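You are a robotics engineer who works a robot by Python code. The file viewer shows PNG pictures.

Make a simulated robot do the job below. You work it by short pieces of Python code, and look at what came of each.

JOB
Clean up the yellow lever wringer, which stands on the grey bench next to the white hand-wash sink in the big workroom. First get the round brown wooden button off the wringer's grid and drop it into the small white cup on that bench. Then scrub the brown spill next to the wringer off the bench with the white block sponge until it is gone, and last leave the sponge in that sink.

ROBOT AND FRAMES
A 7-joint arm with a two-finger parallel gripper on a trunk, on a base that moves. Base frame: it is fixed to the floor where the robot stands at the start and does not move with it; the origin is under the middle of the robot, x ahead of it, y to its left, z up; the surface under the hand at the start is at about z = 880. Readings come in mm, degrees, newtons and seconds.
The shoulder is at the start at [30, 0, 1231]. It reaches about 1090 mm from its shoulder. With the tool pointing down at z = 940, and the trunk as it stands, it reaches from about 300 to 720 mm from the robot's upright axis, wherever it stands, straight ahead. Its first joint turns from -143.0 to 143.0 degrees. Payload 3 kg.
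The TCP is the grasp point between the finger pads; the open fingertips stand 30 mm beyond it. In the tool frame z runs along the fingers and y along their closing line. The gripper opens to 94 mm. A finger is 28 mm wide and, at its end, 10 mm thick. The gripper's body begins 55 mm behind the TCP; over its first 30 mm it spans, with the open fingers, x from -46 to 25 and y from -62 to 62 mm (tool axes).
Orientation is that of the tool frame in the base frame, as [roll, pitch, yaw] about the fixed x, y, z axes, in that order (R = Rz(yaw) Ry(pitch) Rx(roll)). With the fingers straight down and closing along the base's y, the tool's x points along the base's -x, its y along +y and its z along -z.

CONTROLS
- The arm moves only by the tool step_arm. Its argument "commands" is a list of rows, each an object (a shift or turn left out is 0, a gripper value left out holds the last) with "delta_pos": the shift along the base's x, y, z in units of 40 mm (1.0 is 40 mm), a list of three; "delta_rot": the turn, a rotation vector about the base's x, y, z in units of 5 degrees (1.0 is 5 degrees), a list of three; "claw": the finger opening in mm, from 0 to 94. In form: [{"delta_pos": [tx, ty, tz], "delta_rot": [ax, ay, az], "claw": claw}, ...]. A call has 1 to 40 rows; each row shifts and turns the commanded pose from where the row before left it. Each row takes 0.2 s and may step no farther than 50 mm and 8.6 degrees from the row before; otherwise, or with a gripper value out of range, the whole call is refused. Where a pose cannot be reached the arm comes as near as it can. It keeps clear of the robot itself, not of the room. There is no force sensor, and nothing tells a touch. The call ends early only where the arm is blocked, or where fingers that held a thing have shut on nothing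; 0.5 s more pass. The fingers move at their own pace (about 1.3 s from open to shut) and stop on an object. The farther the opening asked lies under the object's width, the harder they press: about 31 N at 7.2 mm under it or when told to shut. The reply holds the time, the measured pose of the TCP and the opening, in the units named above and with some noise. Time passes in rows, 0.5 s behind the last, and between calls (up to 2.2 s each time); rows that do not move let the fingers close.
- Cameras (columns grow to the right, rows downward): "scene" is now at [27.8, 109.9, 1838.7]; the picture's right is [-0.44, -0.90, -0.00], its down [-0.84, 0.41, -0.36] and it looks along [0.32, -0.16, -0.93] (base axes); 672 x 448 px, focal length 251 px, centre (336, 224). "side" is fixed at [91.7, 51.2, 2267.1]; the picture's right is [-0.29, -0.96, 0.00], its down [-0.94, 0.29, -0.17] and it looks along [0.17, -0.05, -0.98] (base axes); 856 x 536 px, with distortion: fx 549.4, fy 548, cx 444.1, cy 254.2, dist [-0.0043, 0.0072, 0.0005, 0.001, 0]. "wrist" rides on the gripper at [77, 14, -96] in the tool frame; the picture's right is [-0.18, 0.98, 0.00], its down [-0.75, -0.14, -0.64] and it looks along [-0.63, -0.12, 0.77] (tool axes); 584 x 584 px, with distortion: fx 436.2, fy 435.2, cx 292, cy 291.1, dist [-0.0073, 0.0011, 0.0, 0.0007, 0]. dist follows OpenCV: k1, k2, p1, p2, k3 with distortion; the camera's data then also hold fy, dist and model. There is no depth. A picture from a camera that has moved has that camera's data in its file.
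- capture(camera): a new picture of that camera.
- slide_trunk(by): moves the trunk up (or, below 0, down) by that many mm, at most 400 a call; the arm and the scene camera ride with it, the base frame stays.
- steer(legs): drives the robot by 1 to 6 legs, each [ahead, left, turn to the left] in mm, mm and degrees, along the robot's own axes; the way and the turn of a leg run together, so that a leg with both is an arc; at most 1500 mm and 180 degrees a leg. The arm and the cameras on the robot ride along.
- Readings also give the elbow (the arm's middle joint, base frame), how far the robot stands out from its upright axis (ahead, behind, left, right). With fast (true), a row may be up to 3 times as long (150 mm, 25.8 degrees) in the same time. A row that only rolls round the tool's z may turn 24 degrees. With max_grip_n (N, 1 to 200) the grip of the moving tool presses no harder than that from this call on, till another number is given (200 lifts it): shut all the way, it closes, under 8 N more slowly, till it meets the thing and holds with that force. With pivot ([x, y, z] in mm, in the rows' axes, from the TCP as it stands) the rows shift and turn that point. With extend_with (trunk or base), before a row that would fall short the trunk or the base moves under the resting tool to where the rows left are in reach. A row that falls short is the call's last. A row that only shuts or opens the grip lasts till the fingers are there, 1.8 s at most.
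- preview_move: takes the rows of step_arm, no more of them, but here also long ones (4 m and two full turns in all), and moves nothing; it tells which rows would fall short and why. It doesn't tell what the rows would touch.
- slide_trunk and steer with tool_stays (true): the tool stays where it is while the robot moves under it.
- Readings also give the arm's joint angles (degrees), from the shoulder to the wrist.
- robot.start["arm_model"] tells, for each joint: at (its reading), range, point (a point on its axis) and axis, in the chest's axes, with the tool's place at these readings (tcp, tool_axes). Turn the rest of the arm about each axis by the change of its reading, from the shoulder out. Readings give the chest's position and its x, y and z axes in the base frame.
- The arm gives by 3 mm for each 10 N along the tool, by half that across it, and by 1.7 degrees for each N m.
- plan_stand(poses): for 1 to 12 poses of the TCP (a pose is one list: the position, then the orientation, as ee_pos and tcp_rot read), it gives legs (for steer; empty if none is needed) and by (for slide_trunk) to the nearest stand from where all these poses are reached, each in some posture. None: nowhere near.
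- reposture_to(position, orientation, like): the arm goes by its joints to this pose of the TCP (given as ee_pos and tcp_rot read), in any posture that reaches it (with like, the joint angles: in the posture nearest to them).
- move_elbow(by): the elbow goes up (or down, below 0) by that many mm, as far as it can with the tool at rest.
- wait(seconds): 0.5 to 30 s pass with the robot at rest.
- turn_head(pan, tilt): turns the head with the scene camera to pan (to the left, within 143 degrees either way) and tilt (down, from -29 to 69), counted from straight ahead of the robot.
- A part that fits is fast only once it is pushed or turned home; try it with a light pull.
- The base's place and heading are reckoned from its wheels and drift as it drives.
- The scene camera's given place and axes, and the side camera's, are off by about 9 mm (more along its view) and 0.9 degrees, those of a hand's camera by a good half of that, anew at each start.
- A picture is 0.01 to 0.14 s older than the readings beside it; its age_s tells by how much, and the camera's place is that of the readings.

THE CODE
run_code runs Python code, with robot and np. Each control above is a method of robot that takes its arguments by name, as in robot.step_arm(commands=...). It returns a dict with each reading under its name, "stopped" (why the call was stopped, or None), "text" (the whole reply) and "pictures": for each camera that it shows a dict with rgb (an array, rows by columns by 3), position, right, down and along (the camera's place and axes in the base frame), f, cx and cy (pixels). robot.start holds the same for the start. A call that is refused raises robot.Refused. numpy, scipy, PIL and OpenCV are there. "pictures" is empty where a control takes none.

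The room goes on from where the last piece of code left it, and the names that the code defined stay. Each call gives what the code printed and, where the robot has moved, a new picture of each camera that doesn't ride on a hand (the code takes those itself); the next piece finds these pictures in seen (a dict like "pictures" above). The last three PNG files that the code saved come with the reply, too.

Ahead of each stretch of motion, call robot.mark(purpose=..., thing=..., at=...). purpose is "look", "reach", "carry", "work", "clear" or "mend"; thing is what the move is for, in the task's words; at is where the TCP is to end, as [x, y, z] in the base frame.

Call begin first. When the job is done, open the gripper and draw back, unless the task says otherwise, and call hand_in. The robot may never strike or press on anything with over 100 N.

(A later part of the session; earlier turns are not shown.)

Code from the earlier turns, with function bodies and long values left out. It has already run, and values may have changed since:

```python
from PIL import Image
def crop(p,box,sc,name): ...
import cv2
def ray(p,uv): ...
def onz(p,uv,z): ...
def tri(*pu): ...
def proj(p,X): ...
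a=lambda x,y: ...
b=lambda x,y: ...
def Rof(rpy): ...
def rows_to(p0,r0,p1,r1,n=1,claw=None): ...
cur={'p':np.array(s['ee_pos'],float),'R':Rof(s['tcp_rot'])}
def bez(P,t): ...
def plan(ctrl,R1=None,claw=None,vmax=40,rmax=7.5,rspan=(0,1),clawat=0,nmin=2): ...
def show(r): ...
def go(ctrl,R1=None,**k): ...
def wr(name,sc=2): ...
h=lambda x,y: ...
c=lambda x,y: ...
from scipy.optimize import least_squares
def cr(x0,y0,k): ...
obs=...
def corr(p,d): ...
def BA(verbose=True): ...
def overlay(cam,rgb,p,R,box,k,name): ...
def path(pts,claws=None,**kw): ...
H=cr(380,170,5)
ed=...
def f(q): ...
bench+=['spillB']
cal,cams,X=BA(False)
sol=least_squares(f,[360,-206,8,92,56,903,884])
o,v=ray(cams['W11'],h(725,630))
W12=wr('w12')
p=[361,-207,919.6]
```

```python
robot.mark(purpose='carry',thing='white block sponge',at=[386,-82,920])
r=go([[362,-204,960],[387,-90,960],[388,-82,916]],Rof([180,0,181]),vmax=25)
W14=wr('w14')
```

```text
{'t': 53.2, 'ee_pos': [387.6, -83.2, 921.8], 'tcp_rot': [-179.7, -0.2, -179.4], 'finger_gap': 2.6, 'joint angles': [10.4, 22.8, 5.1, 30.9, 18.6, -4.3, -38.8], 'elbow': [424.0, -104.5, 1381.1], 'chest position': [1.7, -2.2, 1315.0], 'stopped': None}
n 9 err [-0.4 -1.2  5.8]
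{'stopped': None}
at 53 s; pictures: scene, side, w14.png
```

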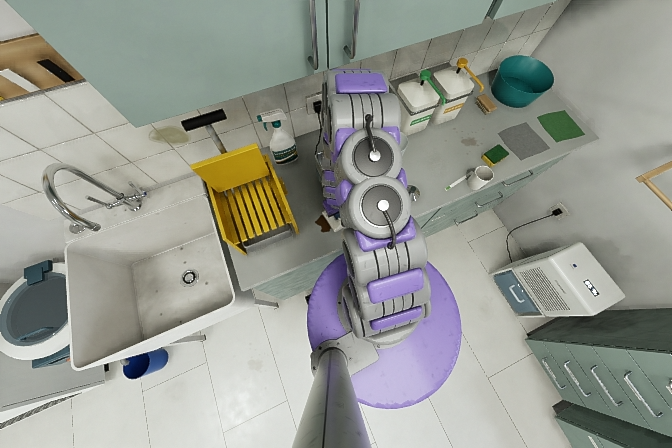

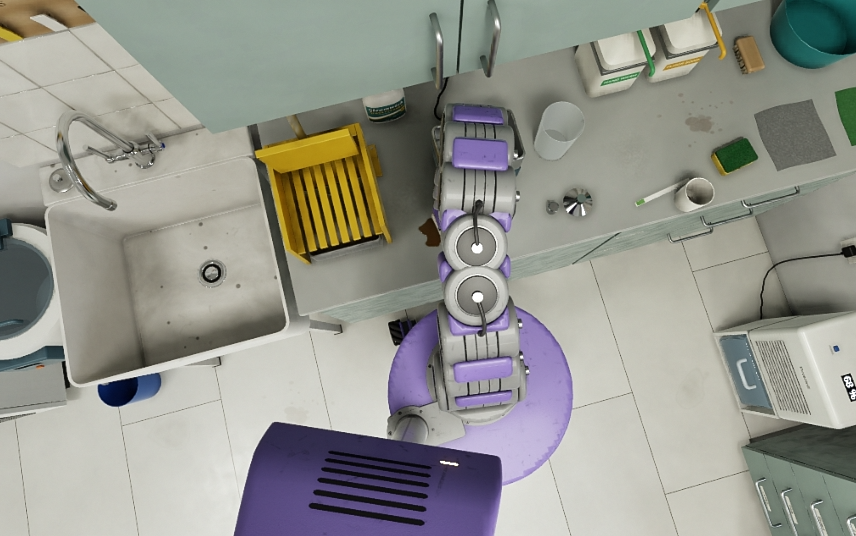

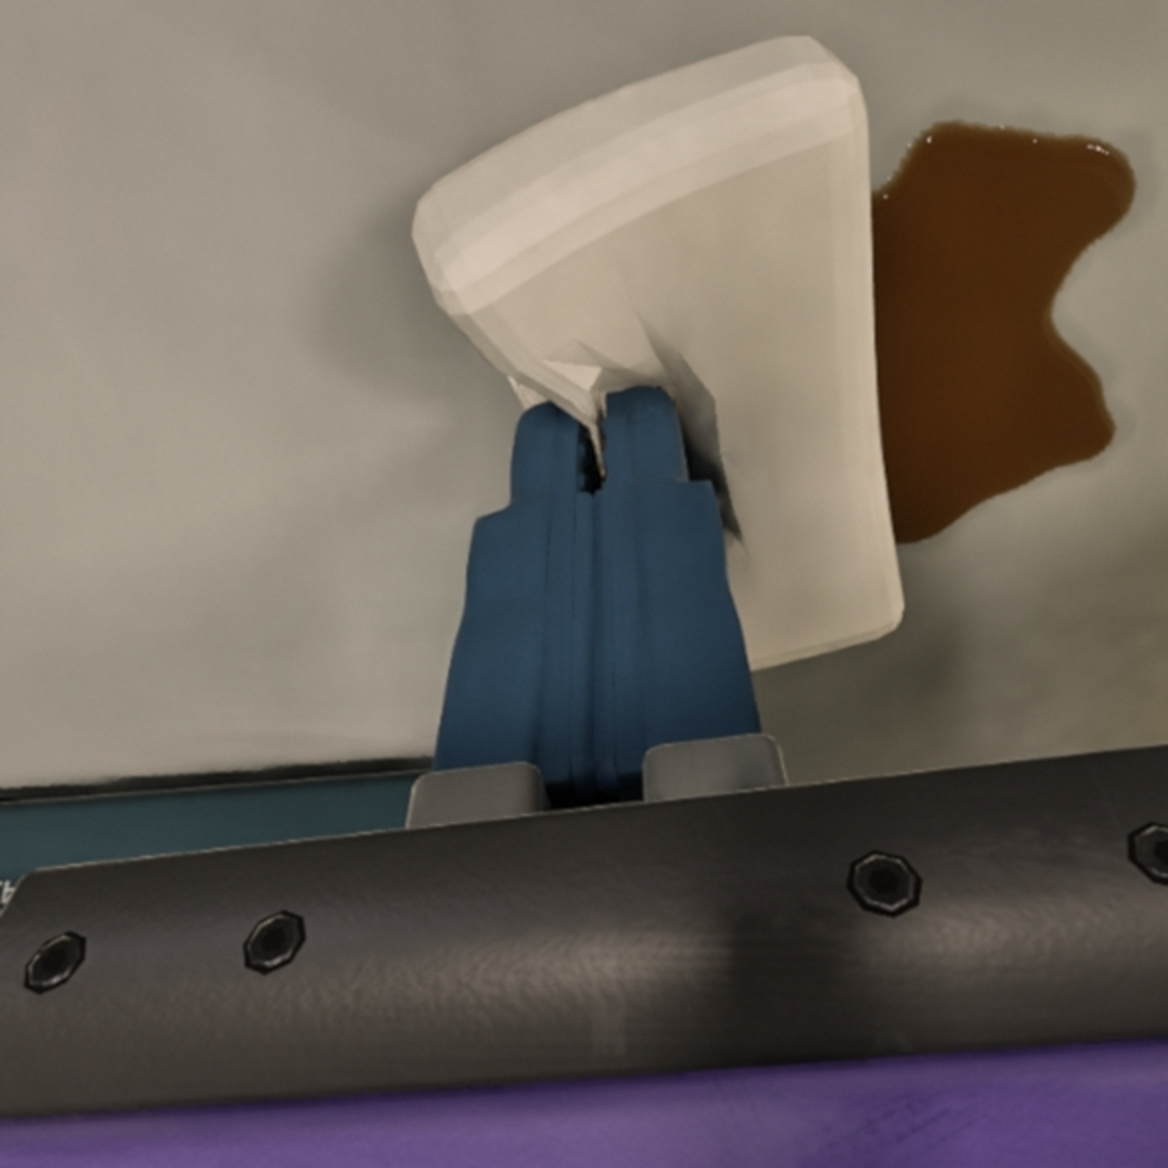

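```python
robot.mark(purpose='mend',thing='white block sponge',at=[383,-70,958])
r=path([[388,-82,917],[388,-82,921],[388,-82,929],[388,-82,939],[387,-79,948],[385,-74,954],[383,-70,956],[383,-70,956]],{0:16,4:86})
W15=wr('w15')
```

```text
{'t': 55.7, 'ee_pos': [379.9, -70.2, 957.9], 'tcp_rot': [-179.6, -0.2, -178.8], 'finger_gap': 85.9, 'joint angles': [9.8, 20.6, 4.2, 32.5, 19.5, -4.4, -37.6], 'elbow': [414.9, -93.5, 1417.8], 'chest position': [2.0, -0.4, 1313.9], 'stopped': None}
err [-3.1 -0.2  1.9]
{'stopped': None}
at 56 s; pictures: scene, side, w15.png
```

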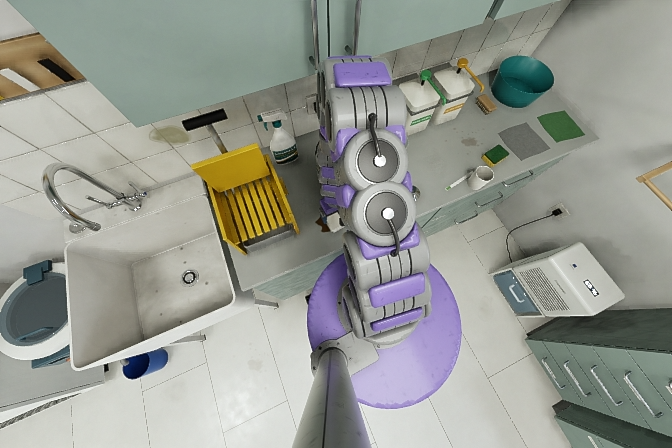

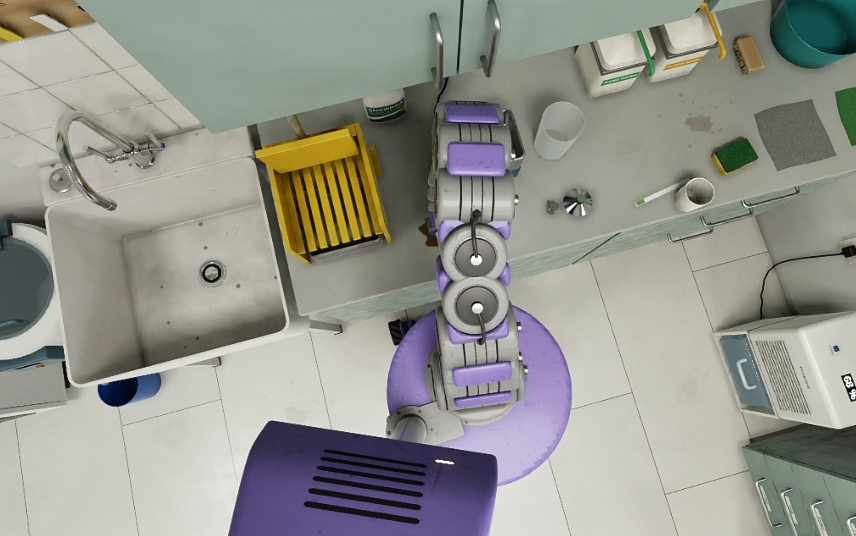

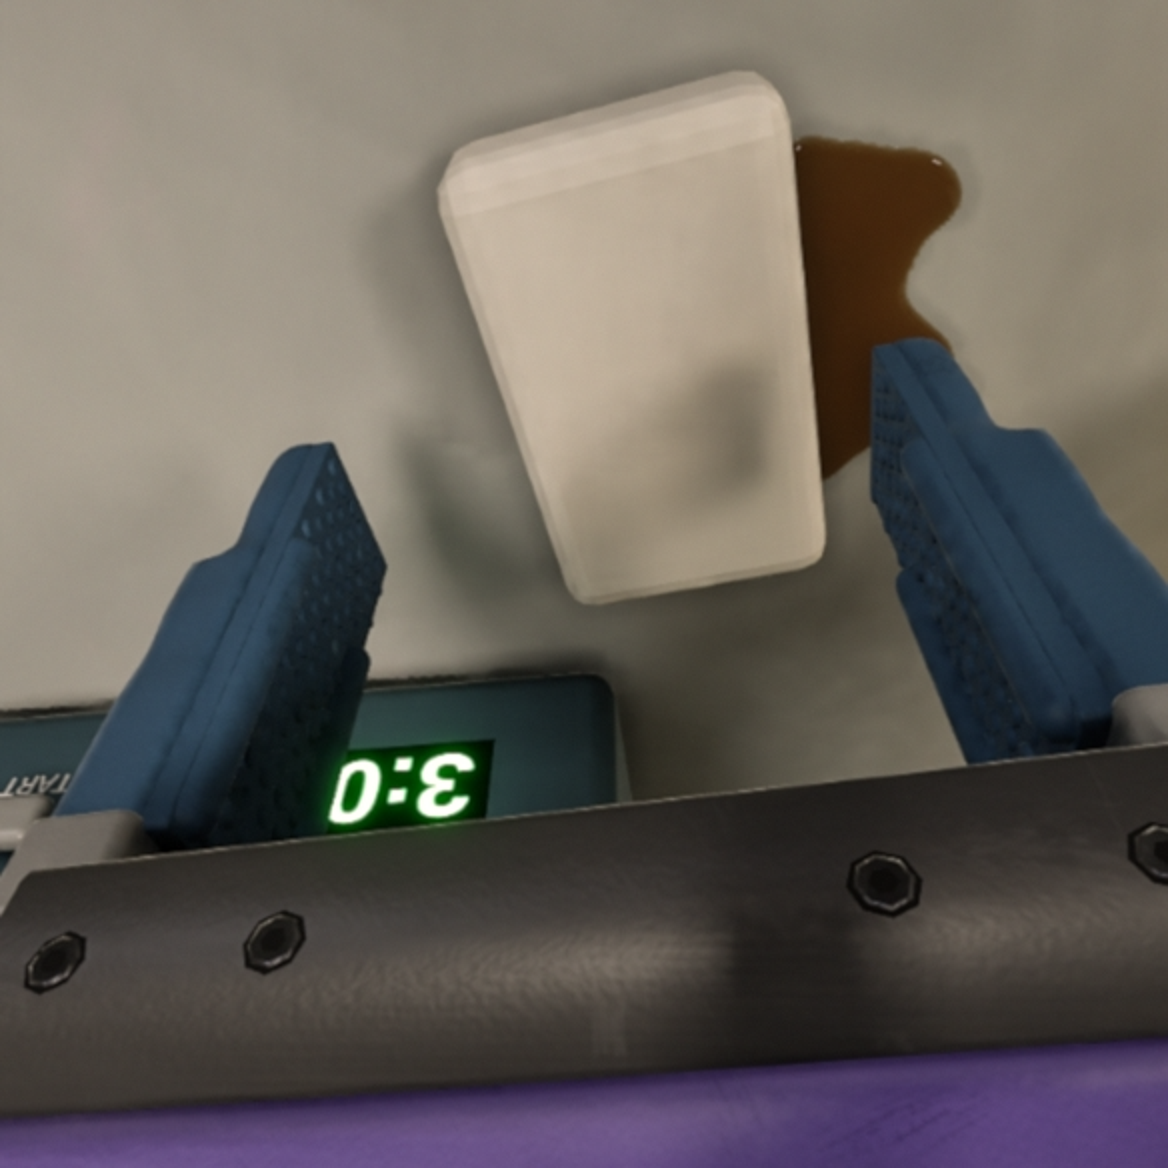

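```python
for n,Wn in (('W12',W12),('W14',W14),('W15',W15)): cams[n]=corr(Wn,cal['w'])
ed0=ed
ed=ed0+[('W12',h(340,305),1,-1,1),('W12',h(495,690),1,-1,1),('W12',h(775,210),1,1,1),('W12',h(799,650),1,1,1),('W12',h(560,719),0,1,1),('W12',h(760,694),0,1,1),('W12',h(400,175),0,-1,0),('W12',h(680,109),0,-1,0)]
sol=least_squares(f,[360,-206,8,92,56,903,884]);print(sol.x.round(1),sol.fun.round(1));sp=sol.x
ed=[('W15',h(450,240),1,-1,1),('W15',h(562,575),1,-1,1),('W15',h(795,160),1,1,1),('W15',h(825,520),1,1,1),('W15',h(610,602),0,1,1),('W15',h(795,571),0,1,1),('W15',h(490,131),0,-1,0),('W15',h(715,73),0,-1,0)]
sol=least_squares(lambda q:f(np.r_[q,sp[3:]]),[380,-60,3]);print(sol.x.round(1),sol.fun.round(1));sp2=sol.x
print('spill notch',tri((cams['W14'],h(1050,316)),(cams['W15'],h(905,291))),'lobe',tri((cams['W14'],h(1136,184)),(cams['W15'],h(962,192))))
print('top crease R',tri((cams['W12'],h(775,180)),(cams['W11'],h(709,108))),'L',tri((cams['W12'],h(328,274)),(cams['W11'],h(424,160))))
print([onz(cams['W14'],h(*u),884).round()[:2].tolist() for u in [(940,122),(1110,140),(1136,184),(1115,430),(910,542)]])
```

```text
[ 358.  -206.1    7.4   97.6   58.5  901.1  884.5] [ 0.4 -0.2  0.5  0.5 -0.1 -0.2 -1.  -0.9 -0.9  0.1  0.  -2.1  1.7  1.7
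  0.4  1.5 -0.1 -0.   0.1  0.2 -0.3 -1.1  0.4]
[384.5 -61.1   3.8] [-0.3 -0.2  0.1  0.4  0.8  1.1 -1.1 -0.8  0.4]
spill notch (array([376.9, -10.6, 885.7]), [0.6, 0.6]) lobe (array([359. ,  -1.7, 886. ]), [1.0, 1.0])
top crease R (array([ 314.8, -180.6,  888.6]), [0.3, 0.3]) L (array([ 319.5, -240.7,  900. ]), [0.1, 0.1])
[[345.0, -29.0], [352.0, -6.0], [359.0, -1.0], [401.0, 5.0], [420.0, -29.0]]
at 56 s; pictures: none, as the robot has not moved
```

```python
robot.mark(purpose='mend',thing='white block sponge',at=[384.5,-61,919.5])
r=go([[387,-61,945],[387,-61,917.6]],Rof([180,0,183.7]),vmax=14)
if abs(r['ee_pos'][2]-919.3)<1.5:
    r=robot.step_arm(commands=[{'claw':40}],max_grip_n=16);show(r)
W16=wr('w16')
```

```text
{'t': 57.5, 'ee_pos': [383.5, -60.4, 919.5], 'tcp_rot': [-179.8, -0.1, -176.2], 'finger_gap': 85.9, 'joint angles': [7.2, 23.0, 5.7, 31.3, 17.1, -5.0, -38.1], 'elbow': [425.0, -86.5, 1374.1], 'chest position': [2.1, -0.2, 1313.9], 'stopped': None}
n 6 err [-3.5  0.6  1.9]
{'t': 59.9, 'ee_pos': [382.8, -59.5, 920.4], 'tcp_rot': [-179.9, -0.2, -176.3], 'finger_gap': 41.1, 'joint angles': [7.3, 22.9, 5.8, 31.3, 16.8, -4.9, -38.2], 'elbow': [424.8, -89.4, 1377.5], 'chest position': [1.9, -0.3, 1314.0], 'stopped': None}
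{'stopped': None}
at 60 s; pictures: scene, side, w16.png
```

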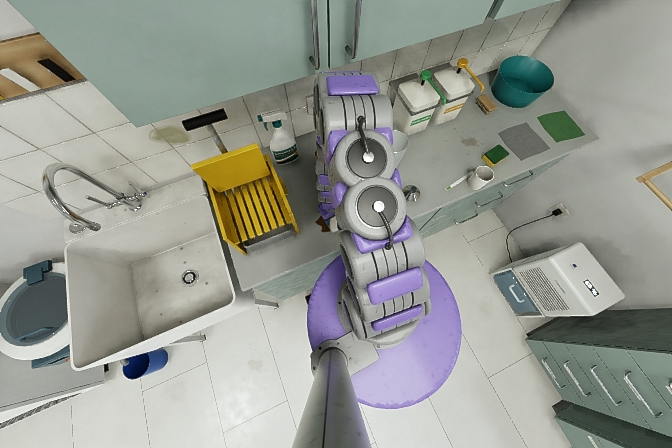

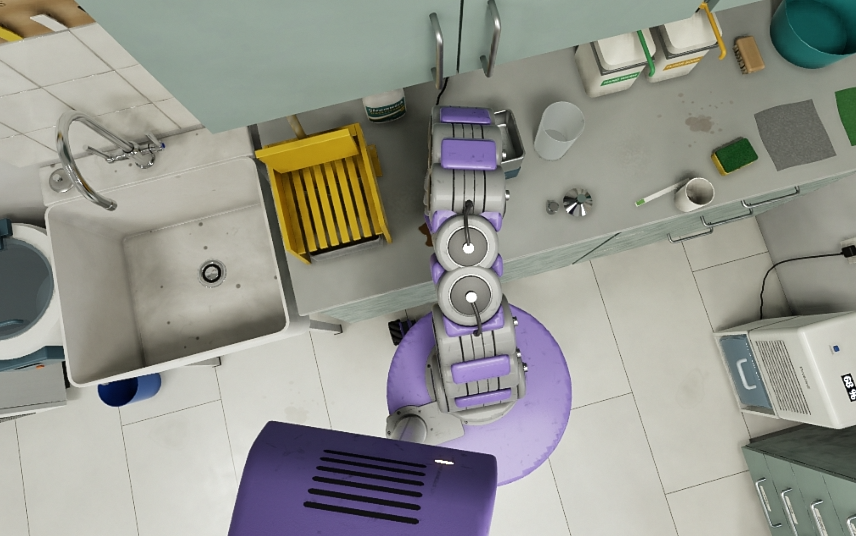

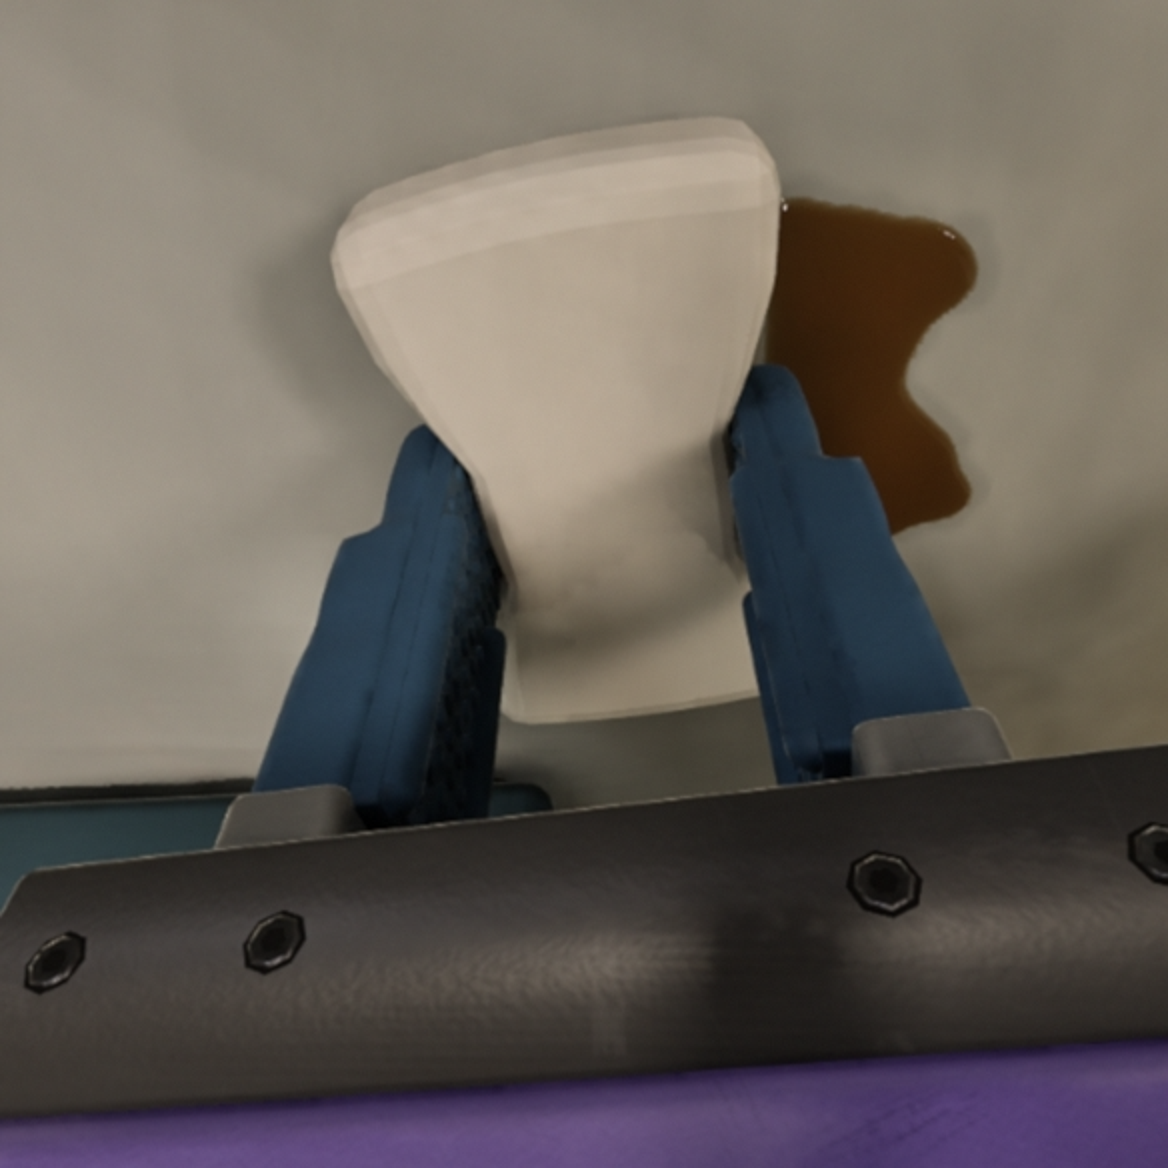

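```python
def strokes(ends,n=6):
    P=[];p=cur['p']
    for e in ends:
        e=np.array(e,float)
        for i in range(1,n+1): P.append(p+(e-p)*(1-np.cos(np.pi*i/n))/2)
        p=e
    return P
robot.mark(purpose='work',thing='brown spill',at=[384,-82,917])
z=914.3
P=strokes([[387,10,z],[387,-82,z],[387,10,z],[387,-82,z]])
for i in range(6): P[i][2]=z if i else 915.5
r=path(P)
W17=wr('w17')
```

```text
{'t': 65.2, 'ee_pos': [386.7, -81.6, 917.3], 'tcp_rot': [180.0, -0.1, -176.3], 'finger_gap': 41.1, 'joint angles': [10.6, 23.1, 5.6, 30.8, 16.8, -4.5, -41.2], 'elbow': [419.6, -110.0, 1376.1], 'chest position': [1.9, -0.3, 1314.0], 'stopped': None}
err [-0.3  0.4  3. ]
{'stopped': None}
at 65 s; pictures: scene, side, w17.png
```

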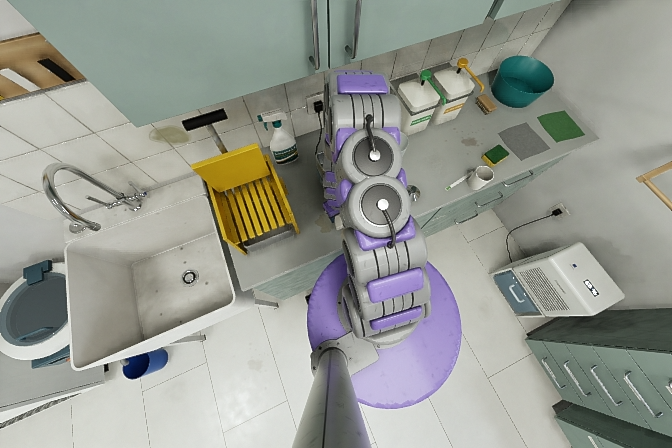

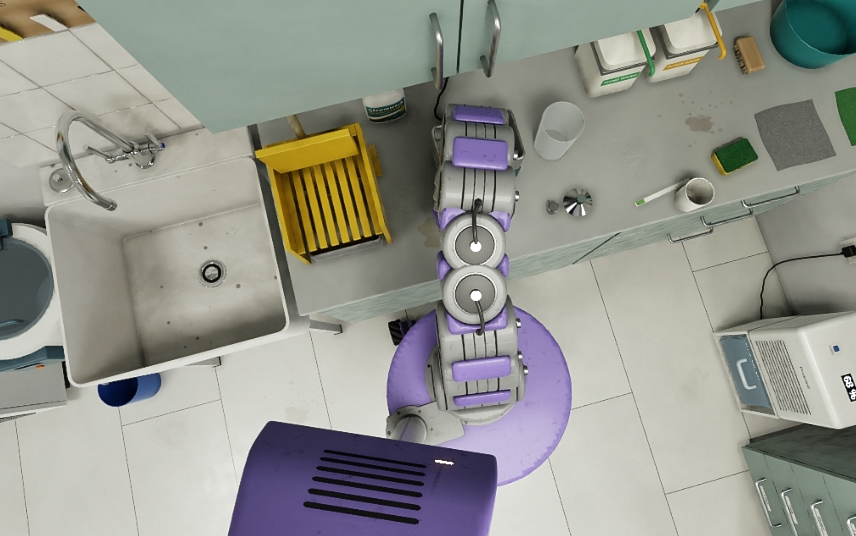

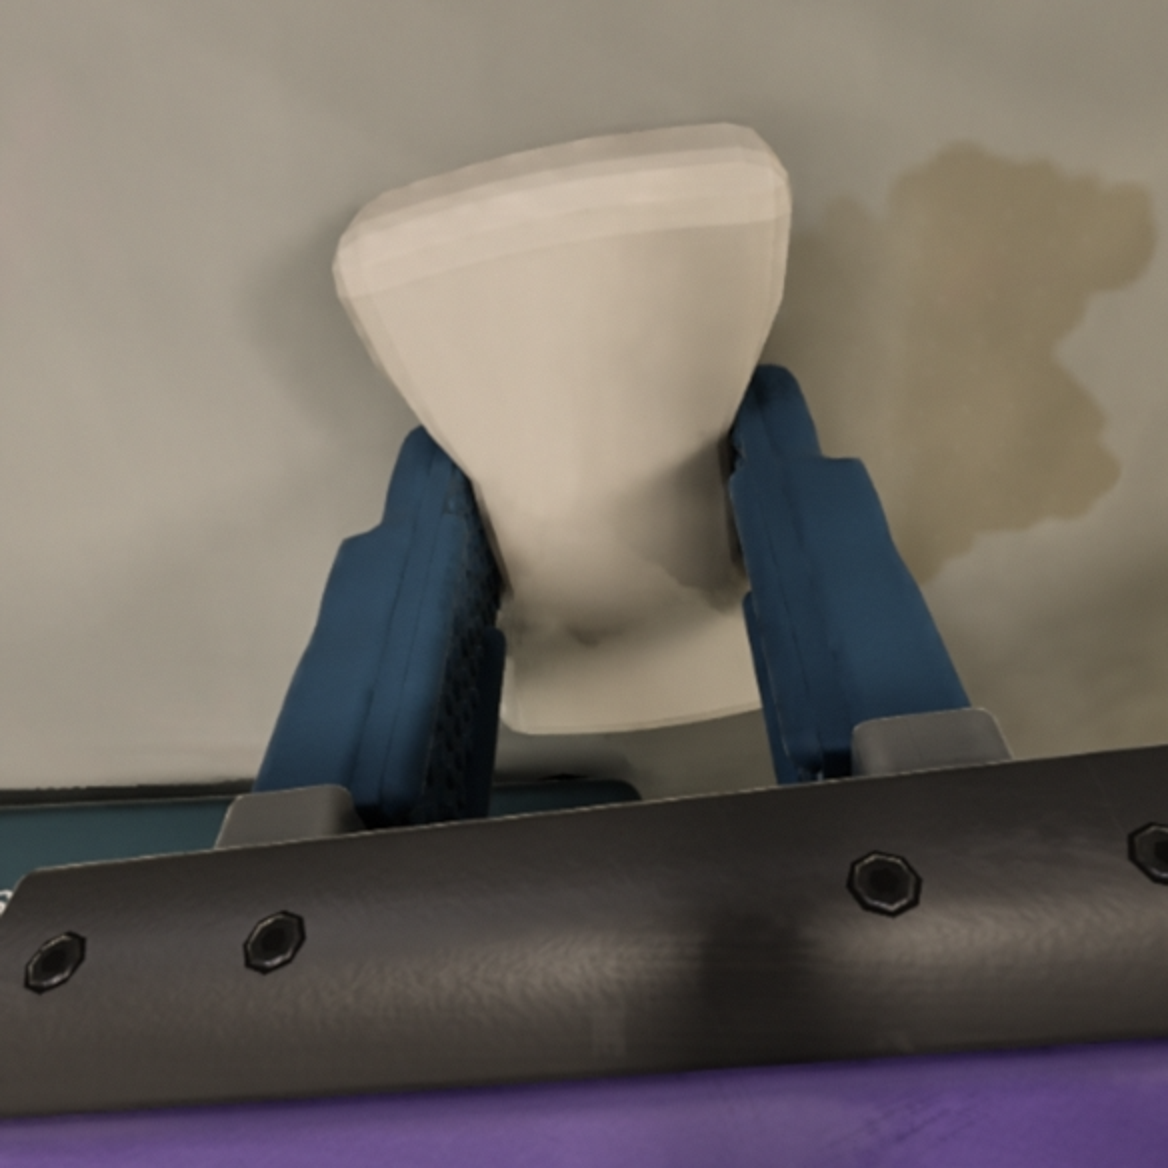

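```python
robot.mark(purpose='work',thing='brown spill',at=[384,-80,917])
z=913.6
r=path(strokes([[385,12,z],[385,-76,z],[385,12,z],[385,-76,z],[385,12,z],[385,-80,z]]))
W18=wr('w18')
```

```text
{'t': 73.1, 'ee_pos': [382.6, -78.7, 914.7], 'tcp_rot': [179.8, -0.2, -176.2], 'finger_gap': 41.0, 'joint angles': [9.7, 23.8, 6.5, 30.6, 16.0, -4.9, -41.3], 'elbow': [421.5, -110.5, 1372.6], 'chest position': [3.5, -0.4, 1325.6], 'stopped': None}
err [-2.4  1.3  1.1]
{'stopped': None}
at 73 s; pictures: scene, side, w18.png
```

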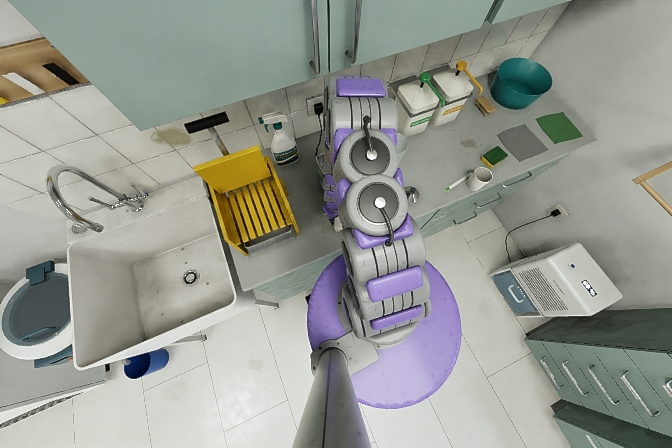

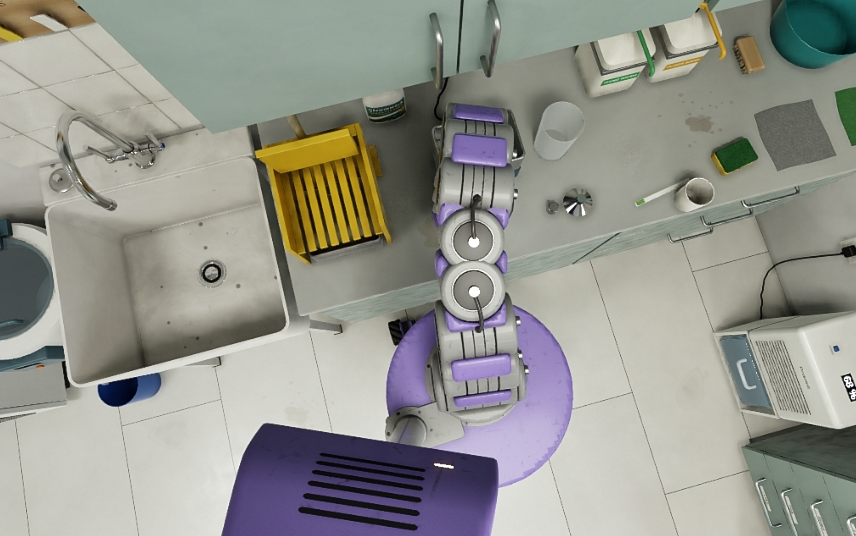

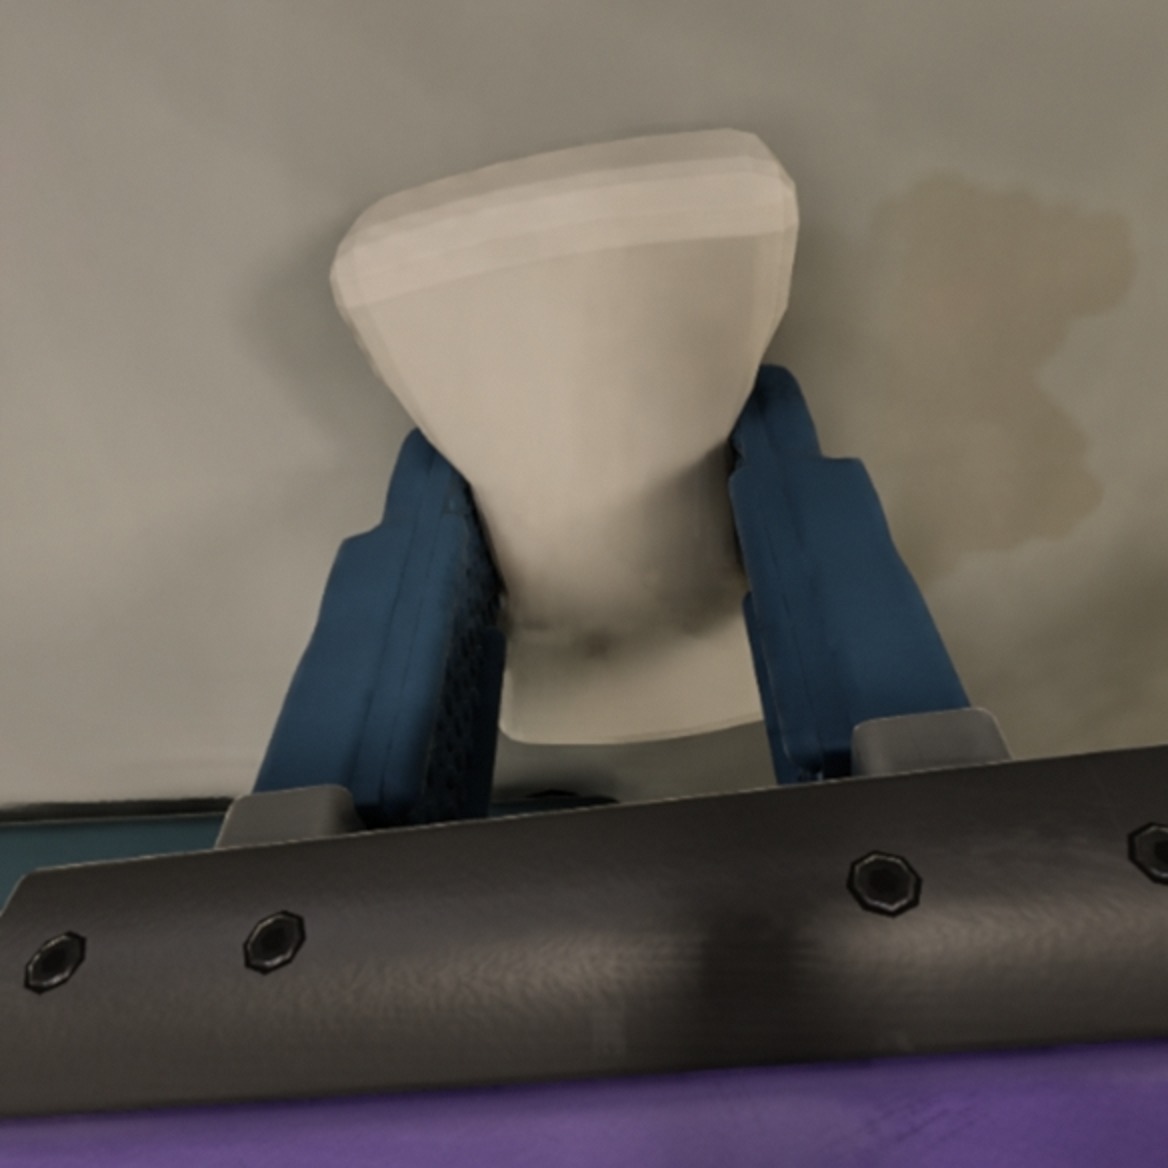

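```python
robot.mark(purpose='work',thing='brown spill',at=[384,-78,916])
z=913.8
r=path(strokes([[380,12,z],[376,-48,z],[378,12,z],[386,-48,z],[394,12,z],[392,-48,z],[385,12,z],[385,-78,z]],5))
W19=wr('w19')
def ortho(Wn,z=884,x=(310,460),y=(-120,50),k=4):
    cam=corr(Wn,cal['w']);xs=np.arange(x[0],x[1],1/k);ys=np.arange(y[0],y[1],1/k)
    G=np.stack(np.meshgrid(xs,ys,indexing='ij'),-1).reshape(-1,2);uv=proj(cam,np.c_[G,np.full(len(G),z)]).reshape(len(xs),len(ys),2).astype(np.float32)
    return cv2.remap(Wn['rgb'],uv[...,0],uv[...,1],cv2.INTER_LINEAR)
def film(Wn):
    o=cv2.GaussianBlur(ortho(Wn).astype(float),(0,0),3);return o[...,2]/(o[...,0]+1e-3)
ims=[]
for Wn in (W17,W18,W19):
    q=film(Wn);at=lambda x,y:q[int((x-310)*4)-8:int((x-310)*4)+8,int((y+120)*4)-8:int((y+120)*4)+8].mean().round(3)
    print('in',at(358,-20),at(375,-22),at(398,-6),'out',at(340,-18),at(378,-2))
    ims.append(np.clip((q-.65)/.25*255,0,255)[:,240:600])
Image.fromarray(np.hstack(ims).astype(np.uint8)).save('a.png')
```

```text
{'t': 81.6, 'ee_pos': [380.1, -75.5, 914.2], 'tcp_rot': [179.7, -0.2, -176.2], 'finger_gap': 40.9, 'joint angles': [9.7, 23.5, 6.3, 30.9, 15.5, -5.0, -40.4], 'elbow': [420.5, -109.0, 1370.2], 'chest position': [2.5, -0.3, 1319.4], 'stopped': None}
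err [-4.9  2.5  0.4]
{'stopped': None}
in 0.707 0.716 0.697 out 0.832 0.811
in 0.749 0.757 0.743 out 0.829 0.807
in 0.781 0.79 0.773 out 0.83 0.806
at 82 s; pictures: scene, side, w19.png, a.png
```

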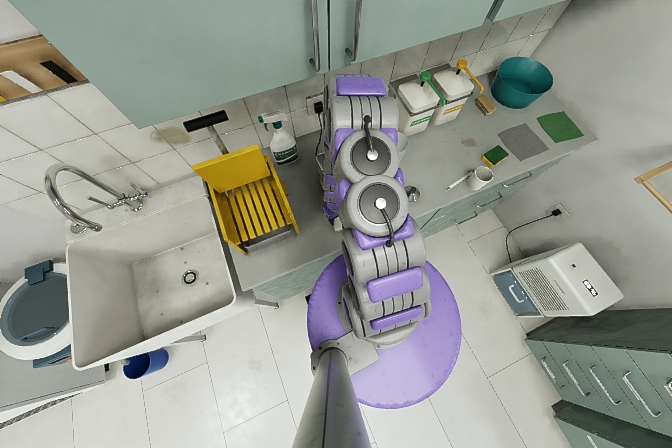

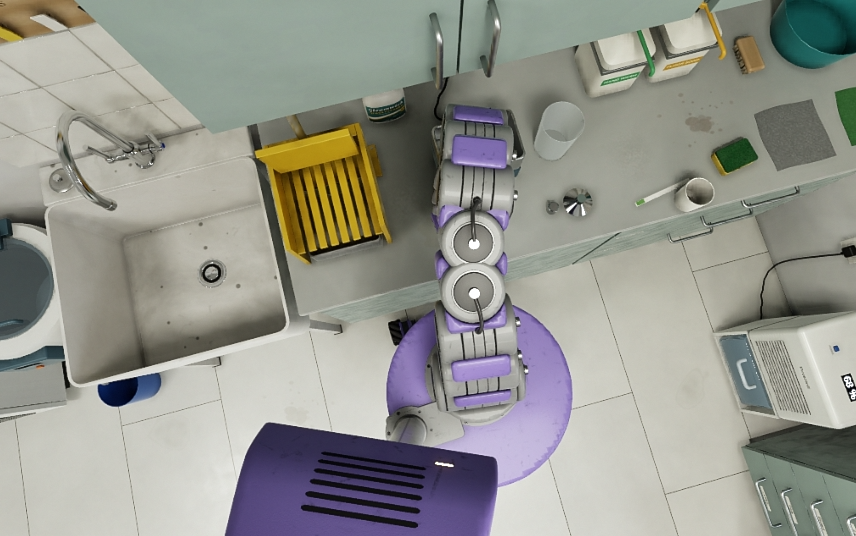

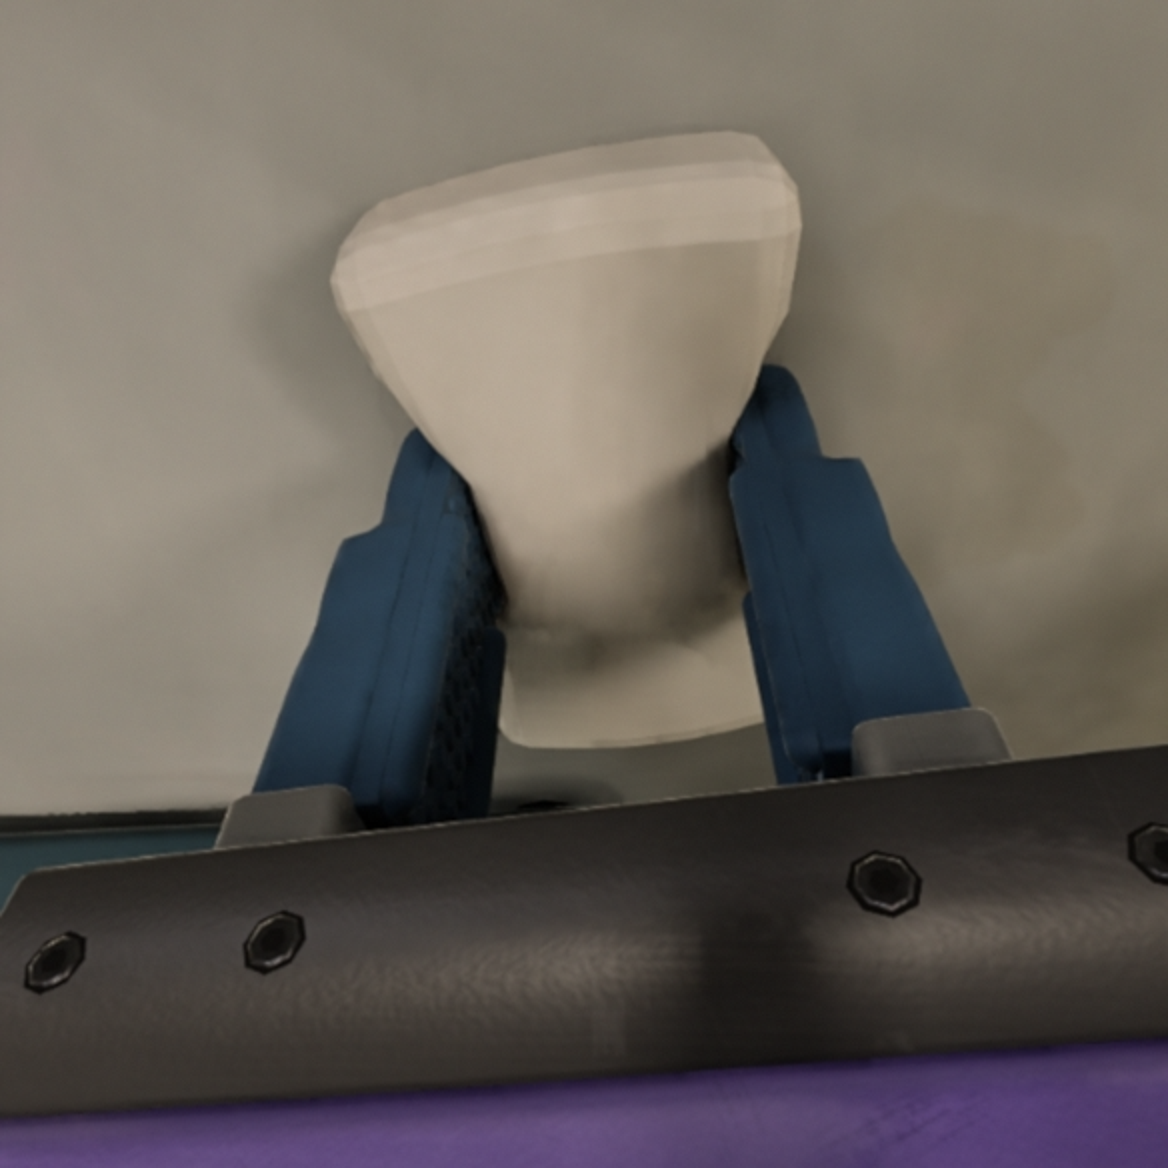

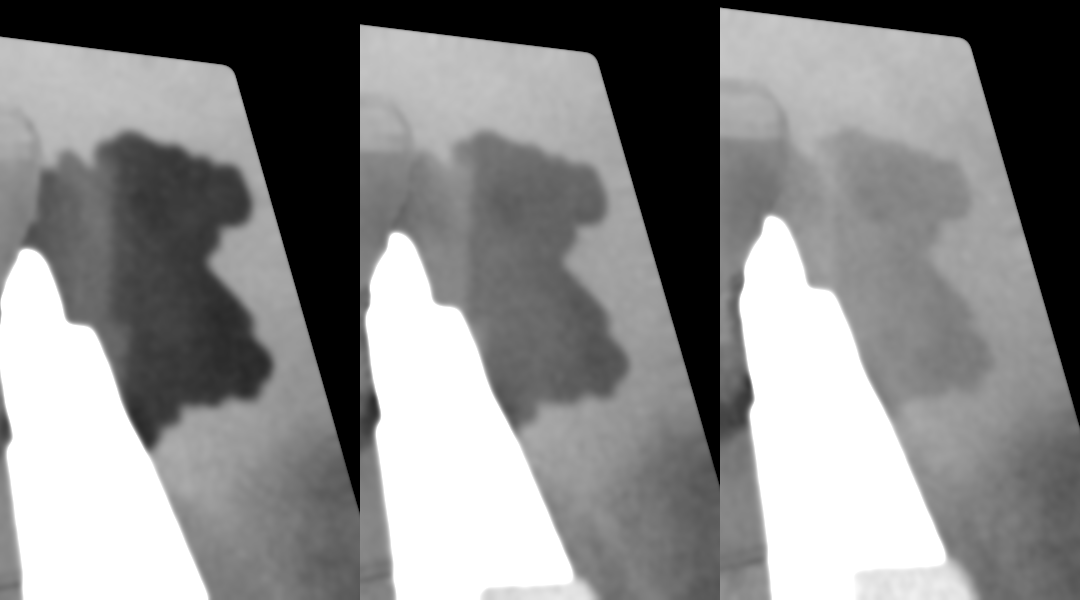

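```python
robot.mark(purpose='work',thing='brown spill',at=[384,-78,915])
z=914.2
r=path(strokes([[388,12,z],[390,-70,z],[390,12,z],[384,-70,z],[382,12,z],[386,-70,z],[388,12,z],[386,-78,z]],5))
W20=wr('w20')
def cmp(Ws):
    ims=[]
    for Wn in Ws:
        q=film(Wn);at=lambda x,y:q[int((x-310)*4)-8:int((x-310)*4)+8,int((y+120)*4)-8:int((y+120)*4)+8].mean().round(3)
        print('in',at(358,-20),at(375,-22),at(398,-6),'out',at(340,-18),at(378,-2))
        ims.append(np.clip((q-.72)/.15*255,0,255)[:,240:600])
    Image.fromarray(np.hstack(ims).astype(np.uint8)).save('a.png')
cmp([W19,W20])
```

```text
{'t': 90.1, 'ee_pos': [381.6, -79.3, 919.4], 'tcp_rot': [179.9, -0.2, -176.2], 'finger_gap': 40.9, 'joint angles': [10.3, 23.3, 5.6, 30.9, 15.2, -4.8, -39.3], 'elbow': [422.1, -109.0, 1373.1], 'chest position': [2.8, -0.8, 1319.5], 'stopped': None}
err [-4.4 -1.3  5.2]
{'stopped': None}
in 0.781 0.79 0.773 out 0.83 0.806
in 0.782 0.789 0.774 out 0.829 0.805
at 90 s; pictures: scene, side, w20.png, a.png
```

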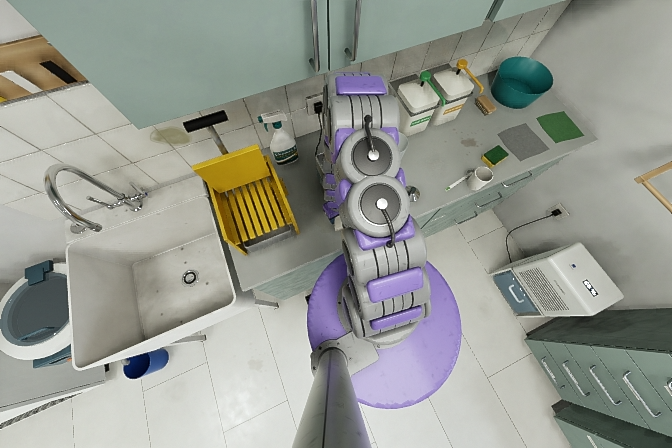

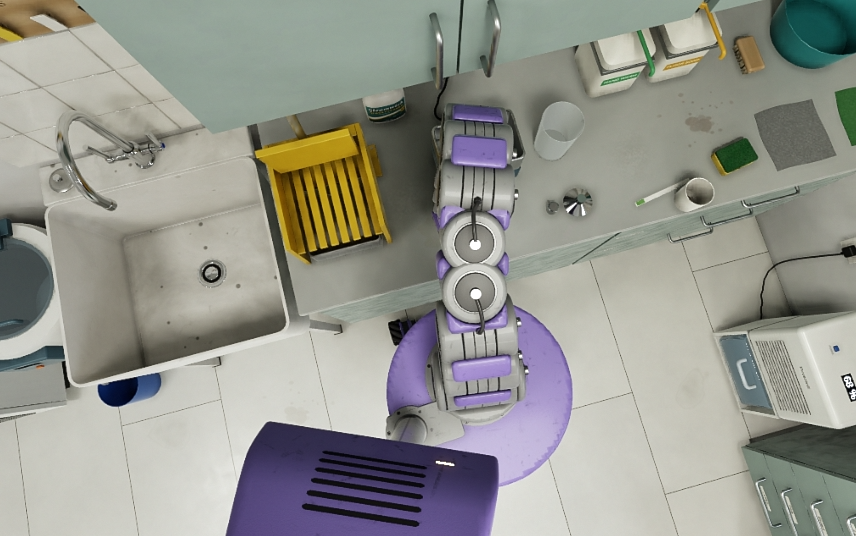

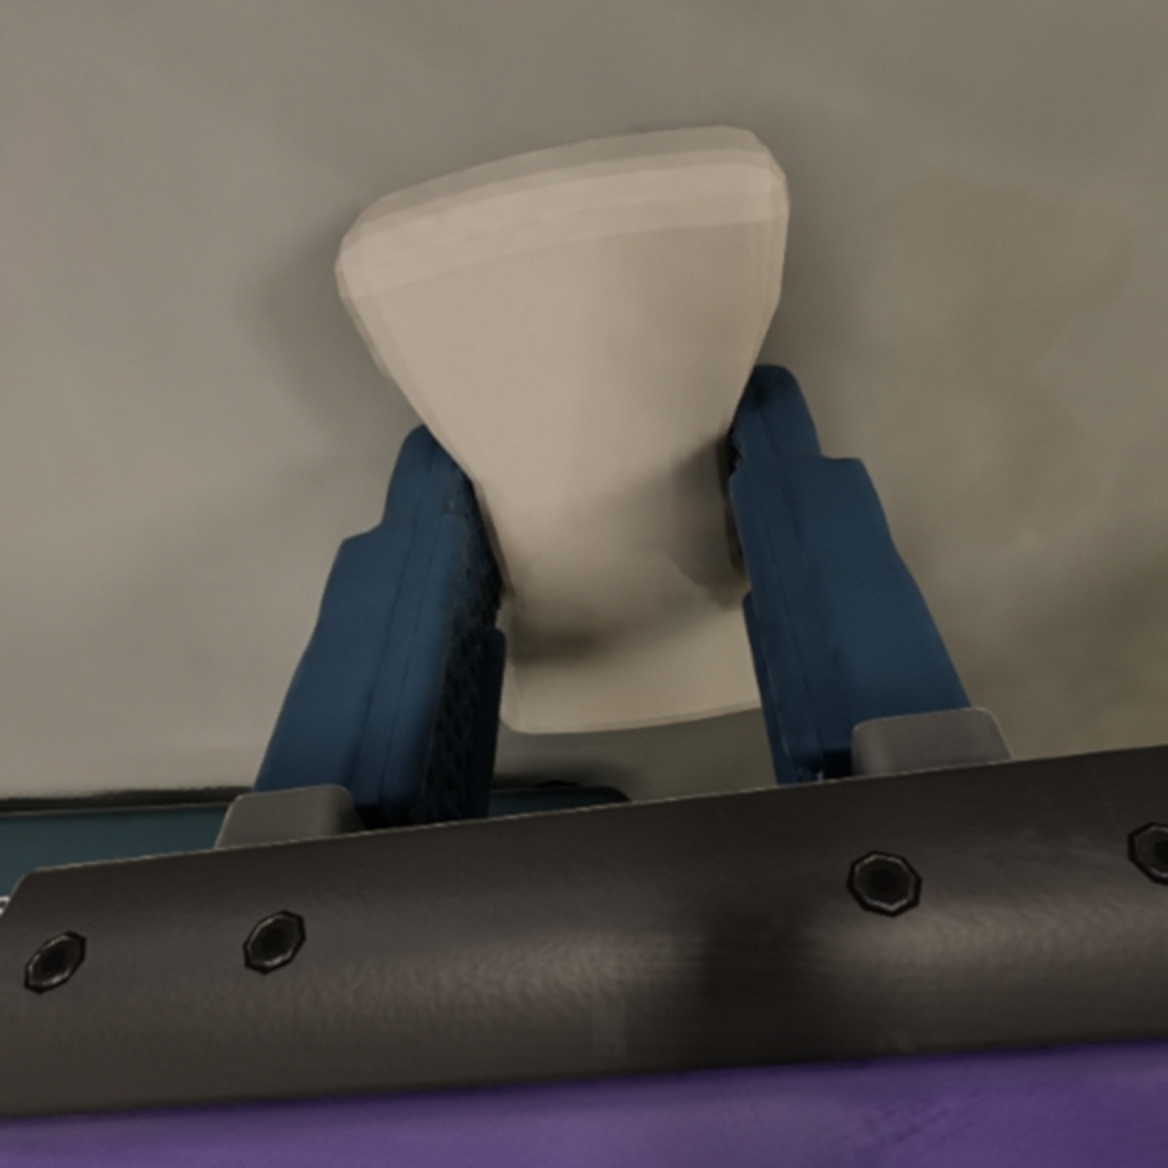

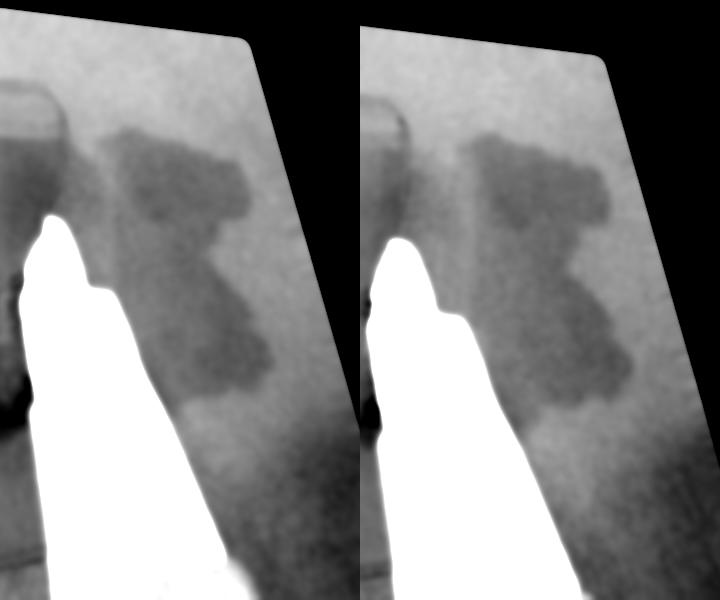

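```python
robot.mark(purpose='work',thing='brown spill',at=[384,-78,914])
z=910.2
P=strokes([[388,12,z],[390,-60,z],[390,12,z],[384,-60,z],[384,12,z],[386,-78,z]],6)
for i in range(6): P[i][2]=z if i else 911.5
r=path(P)
W21=wr('w21')
cmp([W20,W21])
```

```text
{'t': 97.7, 'ee_pos': [381.7, -77.0, 911.1], 'tcp_rot': [179.6, -0.2, -176.1], 'finger_gap': 40.9, 'joint angles': [9.9, 23.4, 5.8, 30.9, 15.0, -4.8, -39.1], 'elbow': [420.8, -105.5, 1369.1], 'chest position': [3.4, 0.6, 1313.9], 'stopped': None}
err [-4.3  1.   0.9]
{'stopped': None}
in 0.782 0.789 0.774 out 0.829 0.805
in 0.812 0.82 0.804 out 0.832 0.809
at 98 s; pictures: scene, side, w21.png, a.png
```

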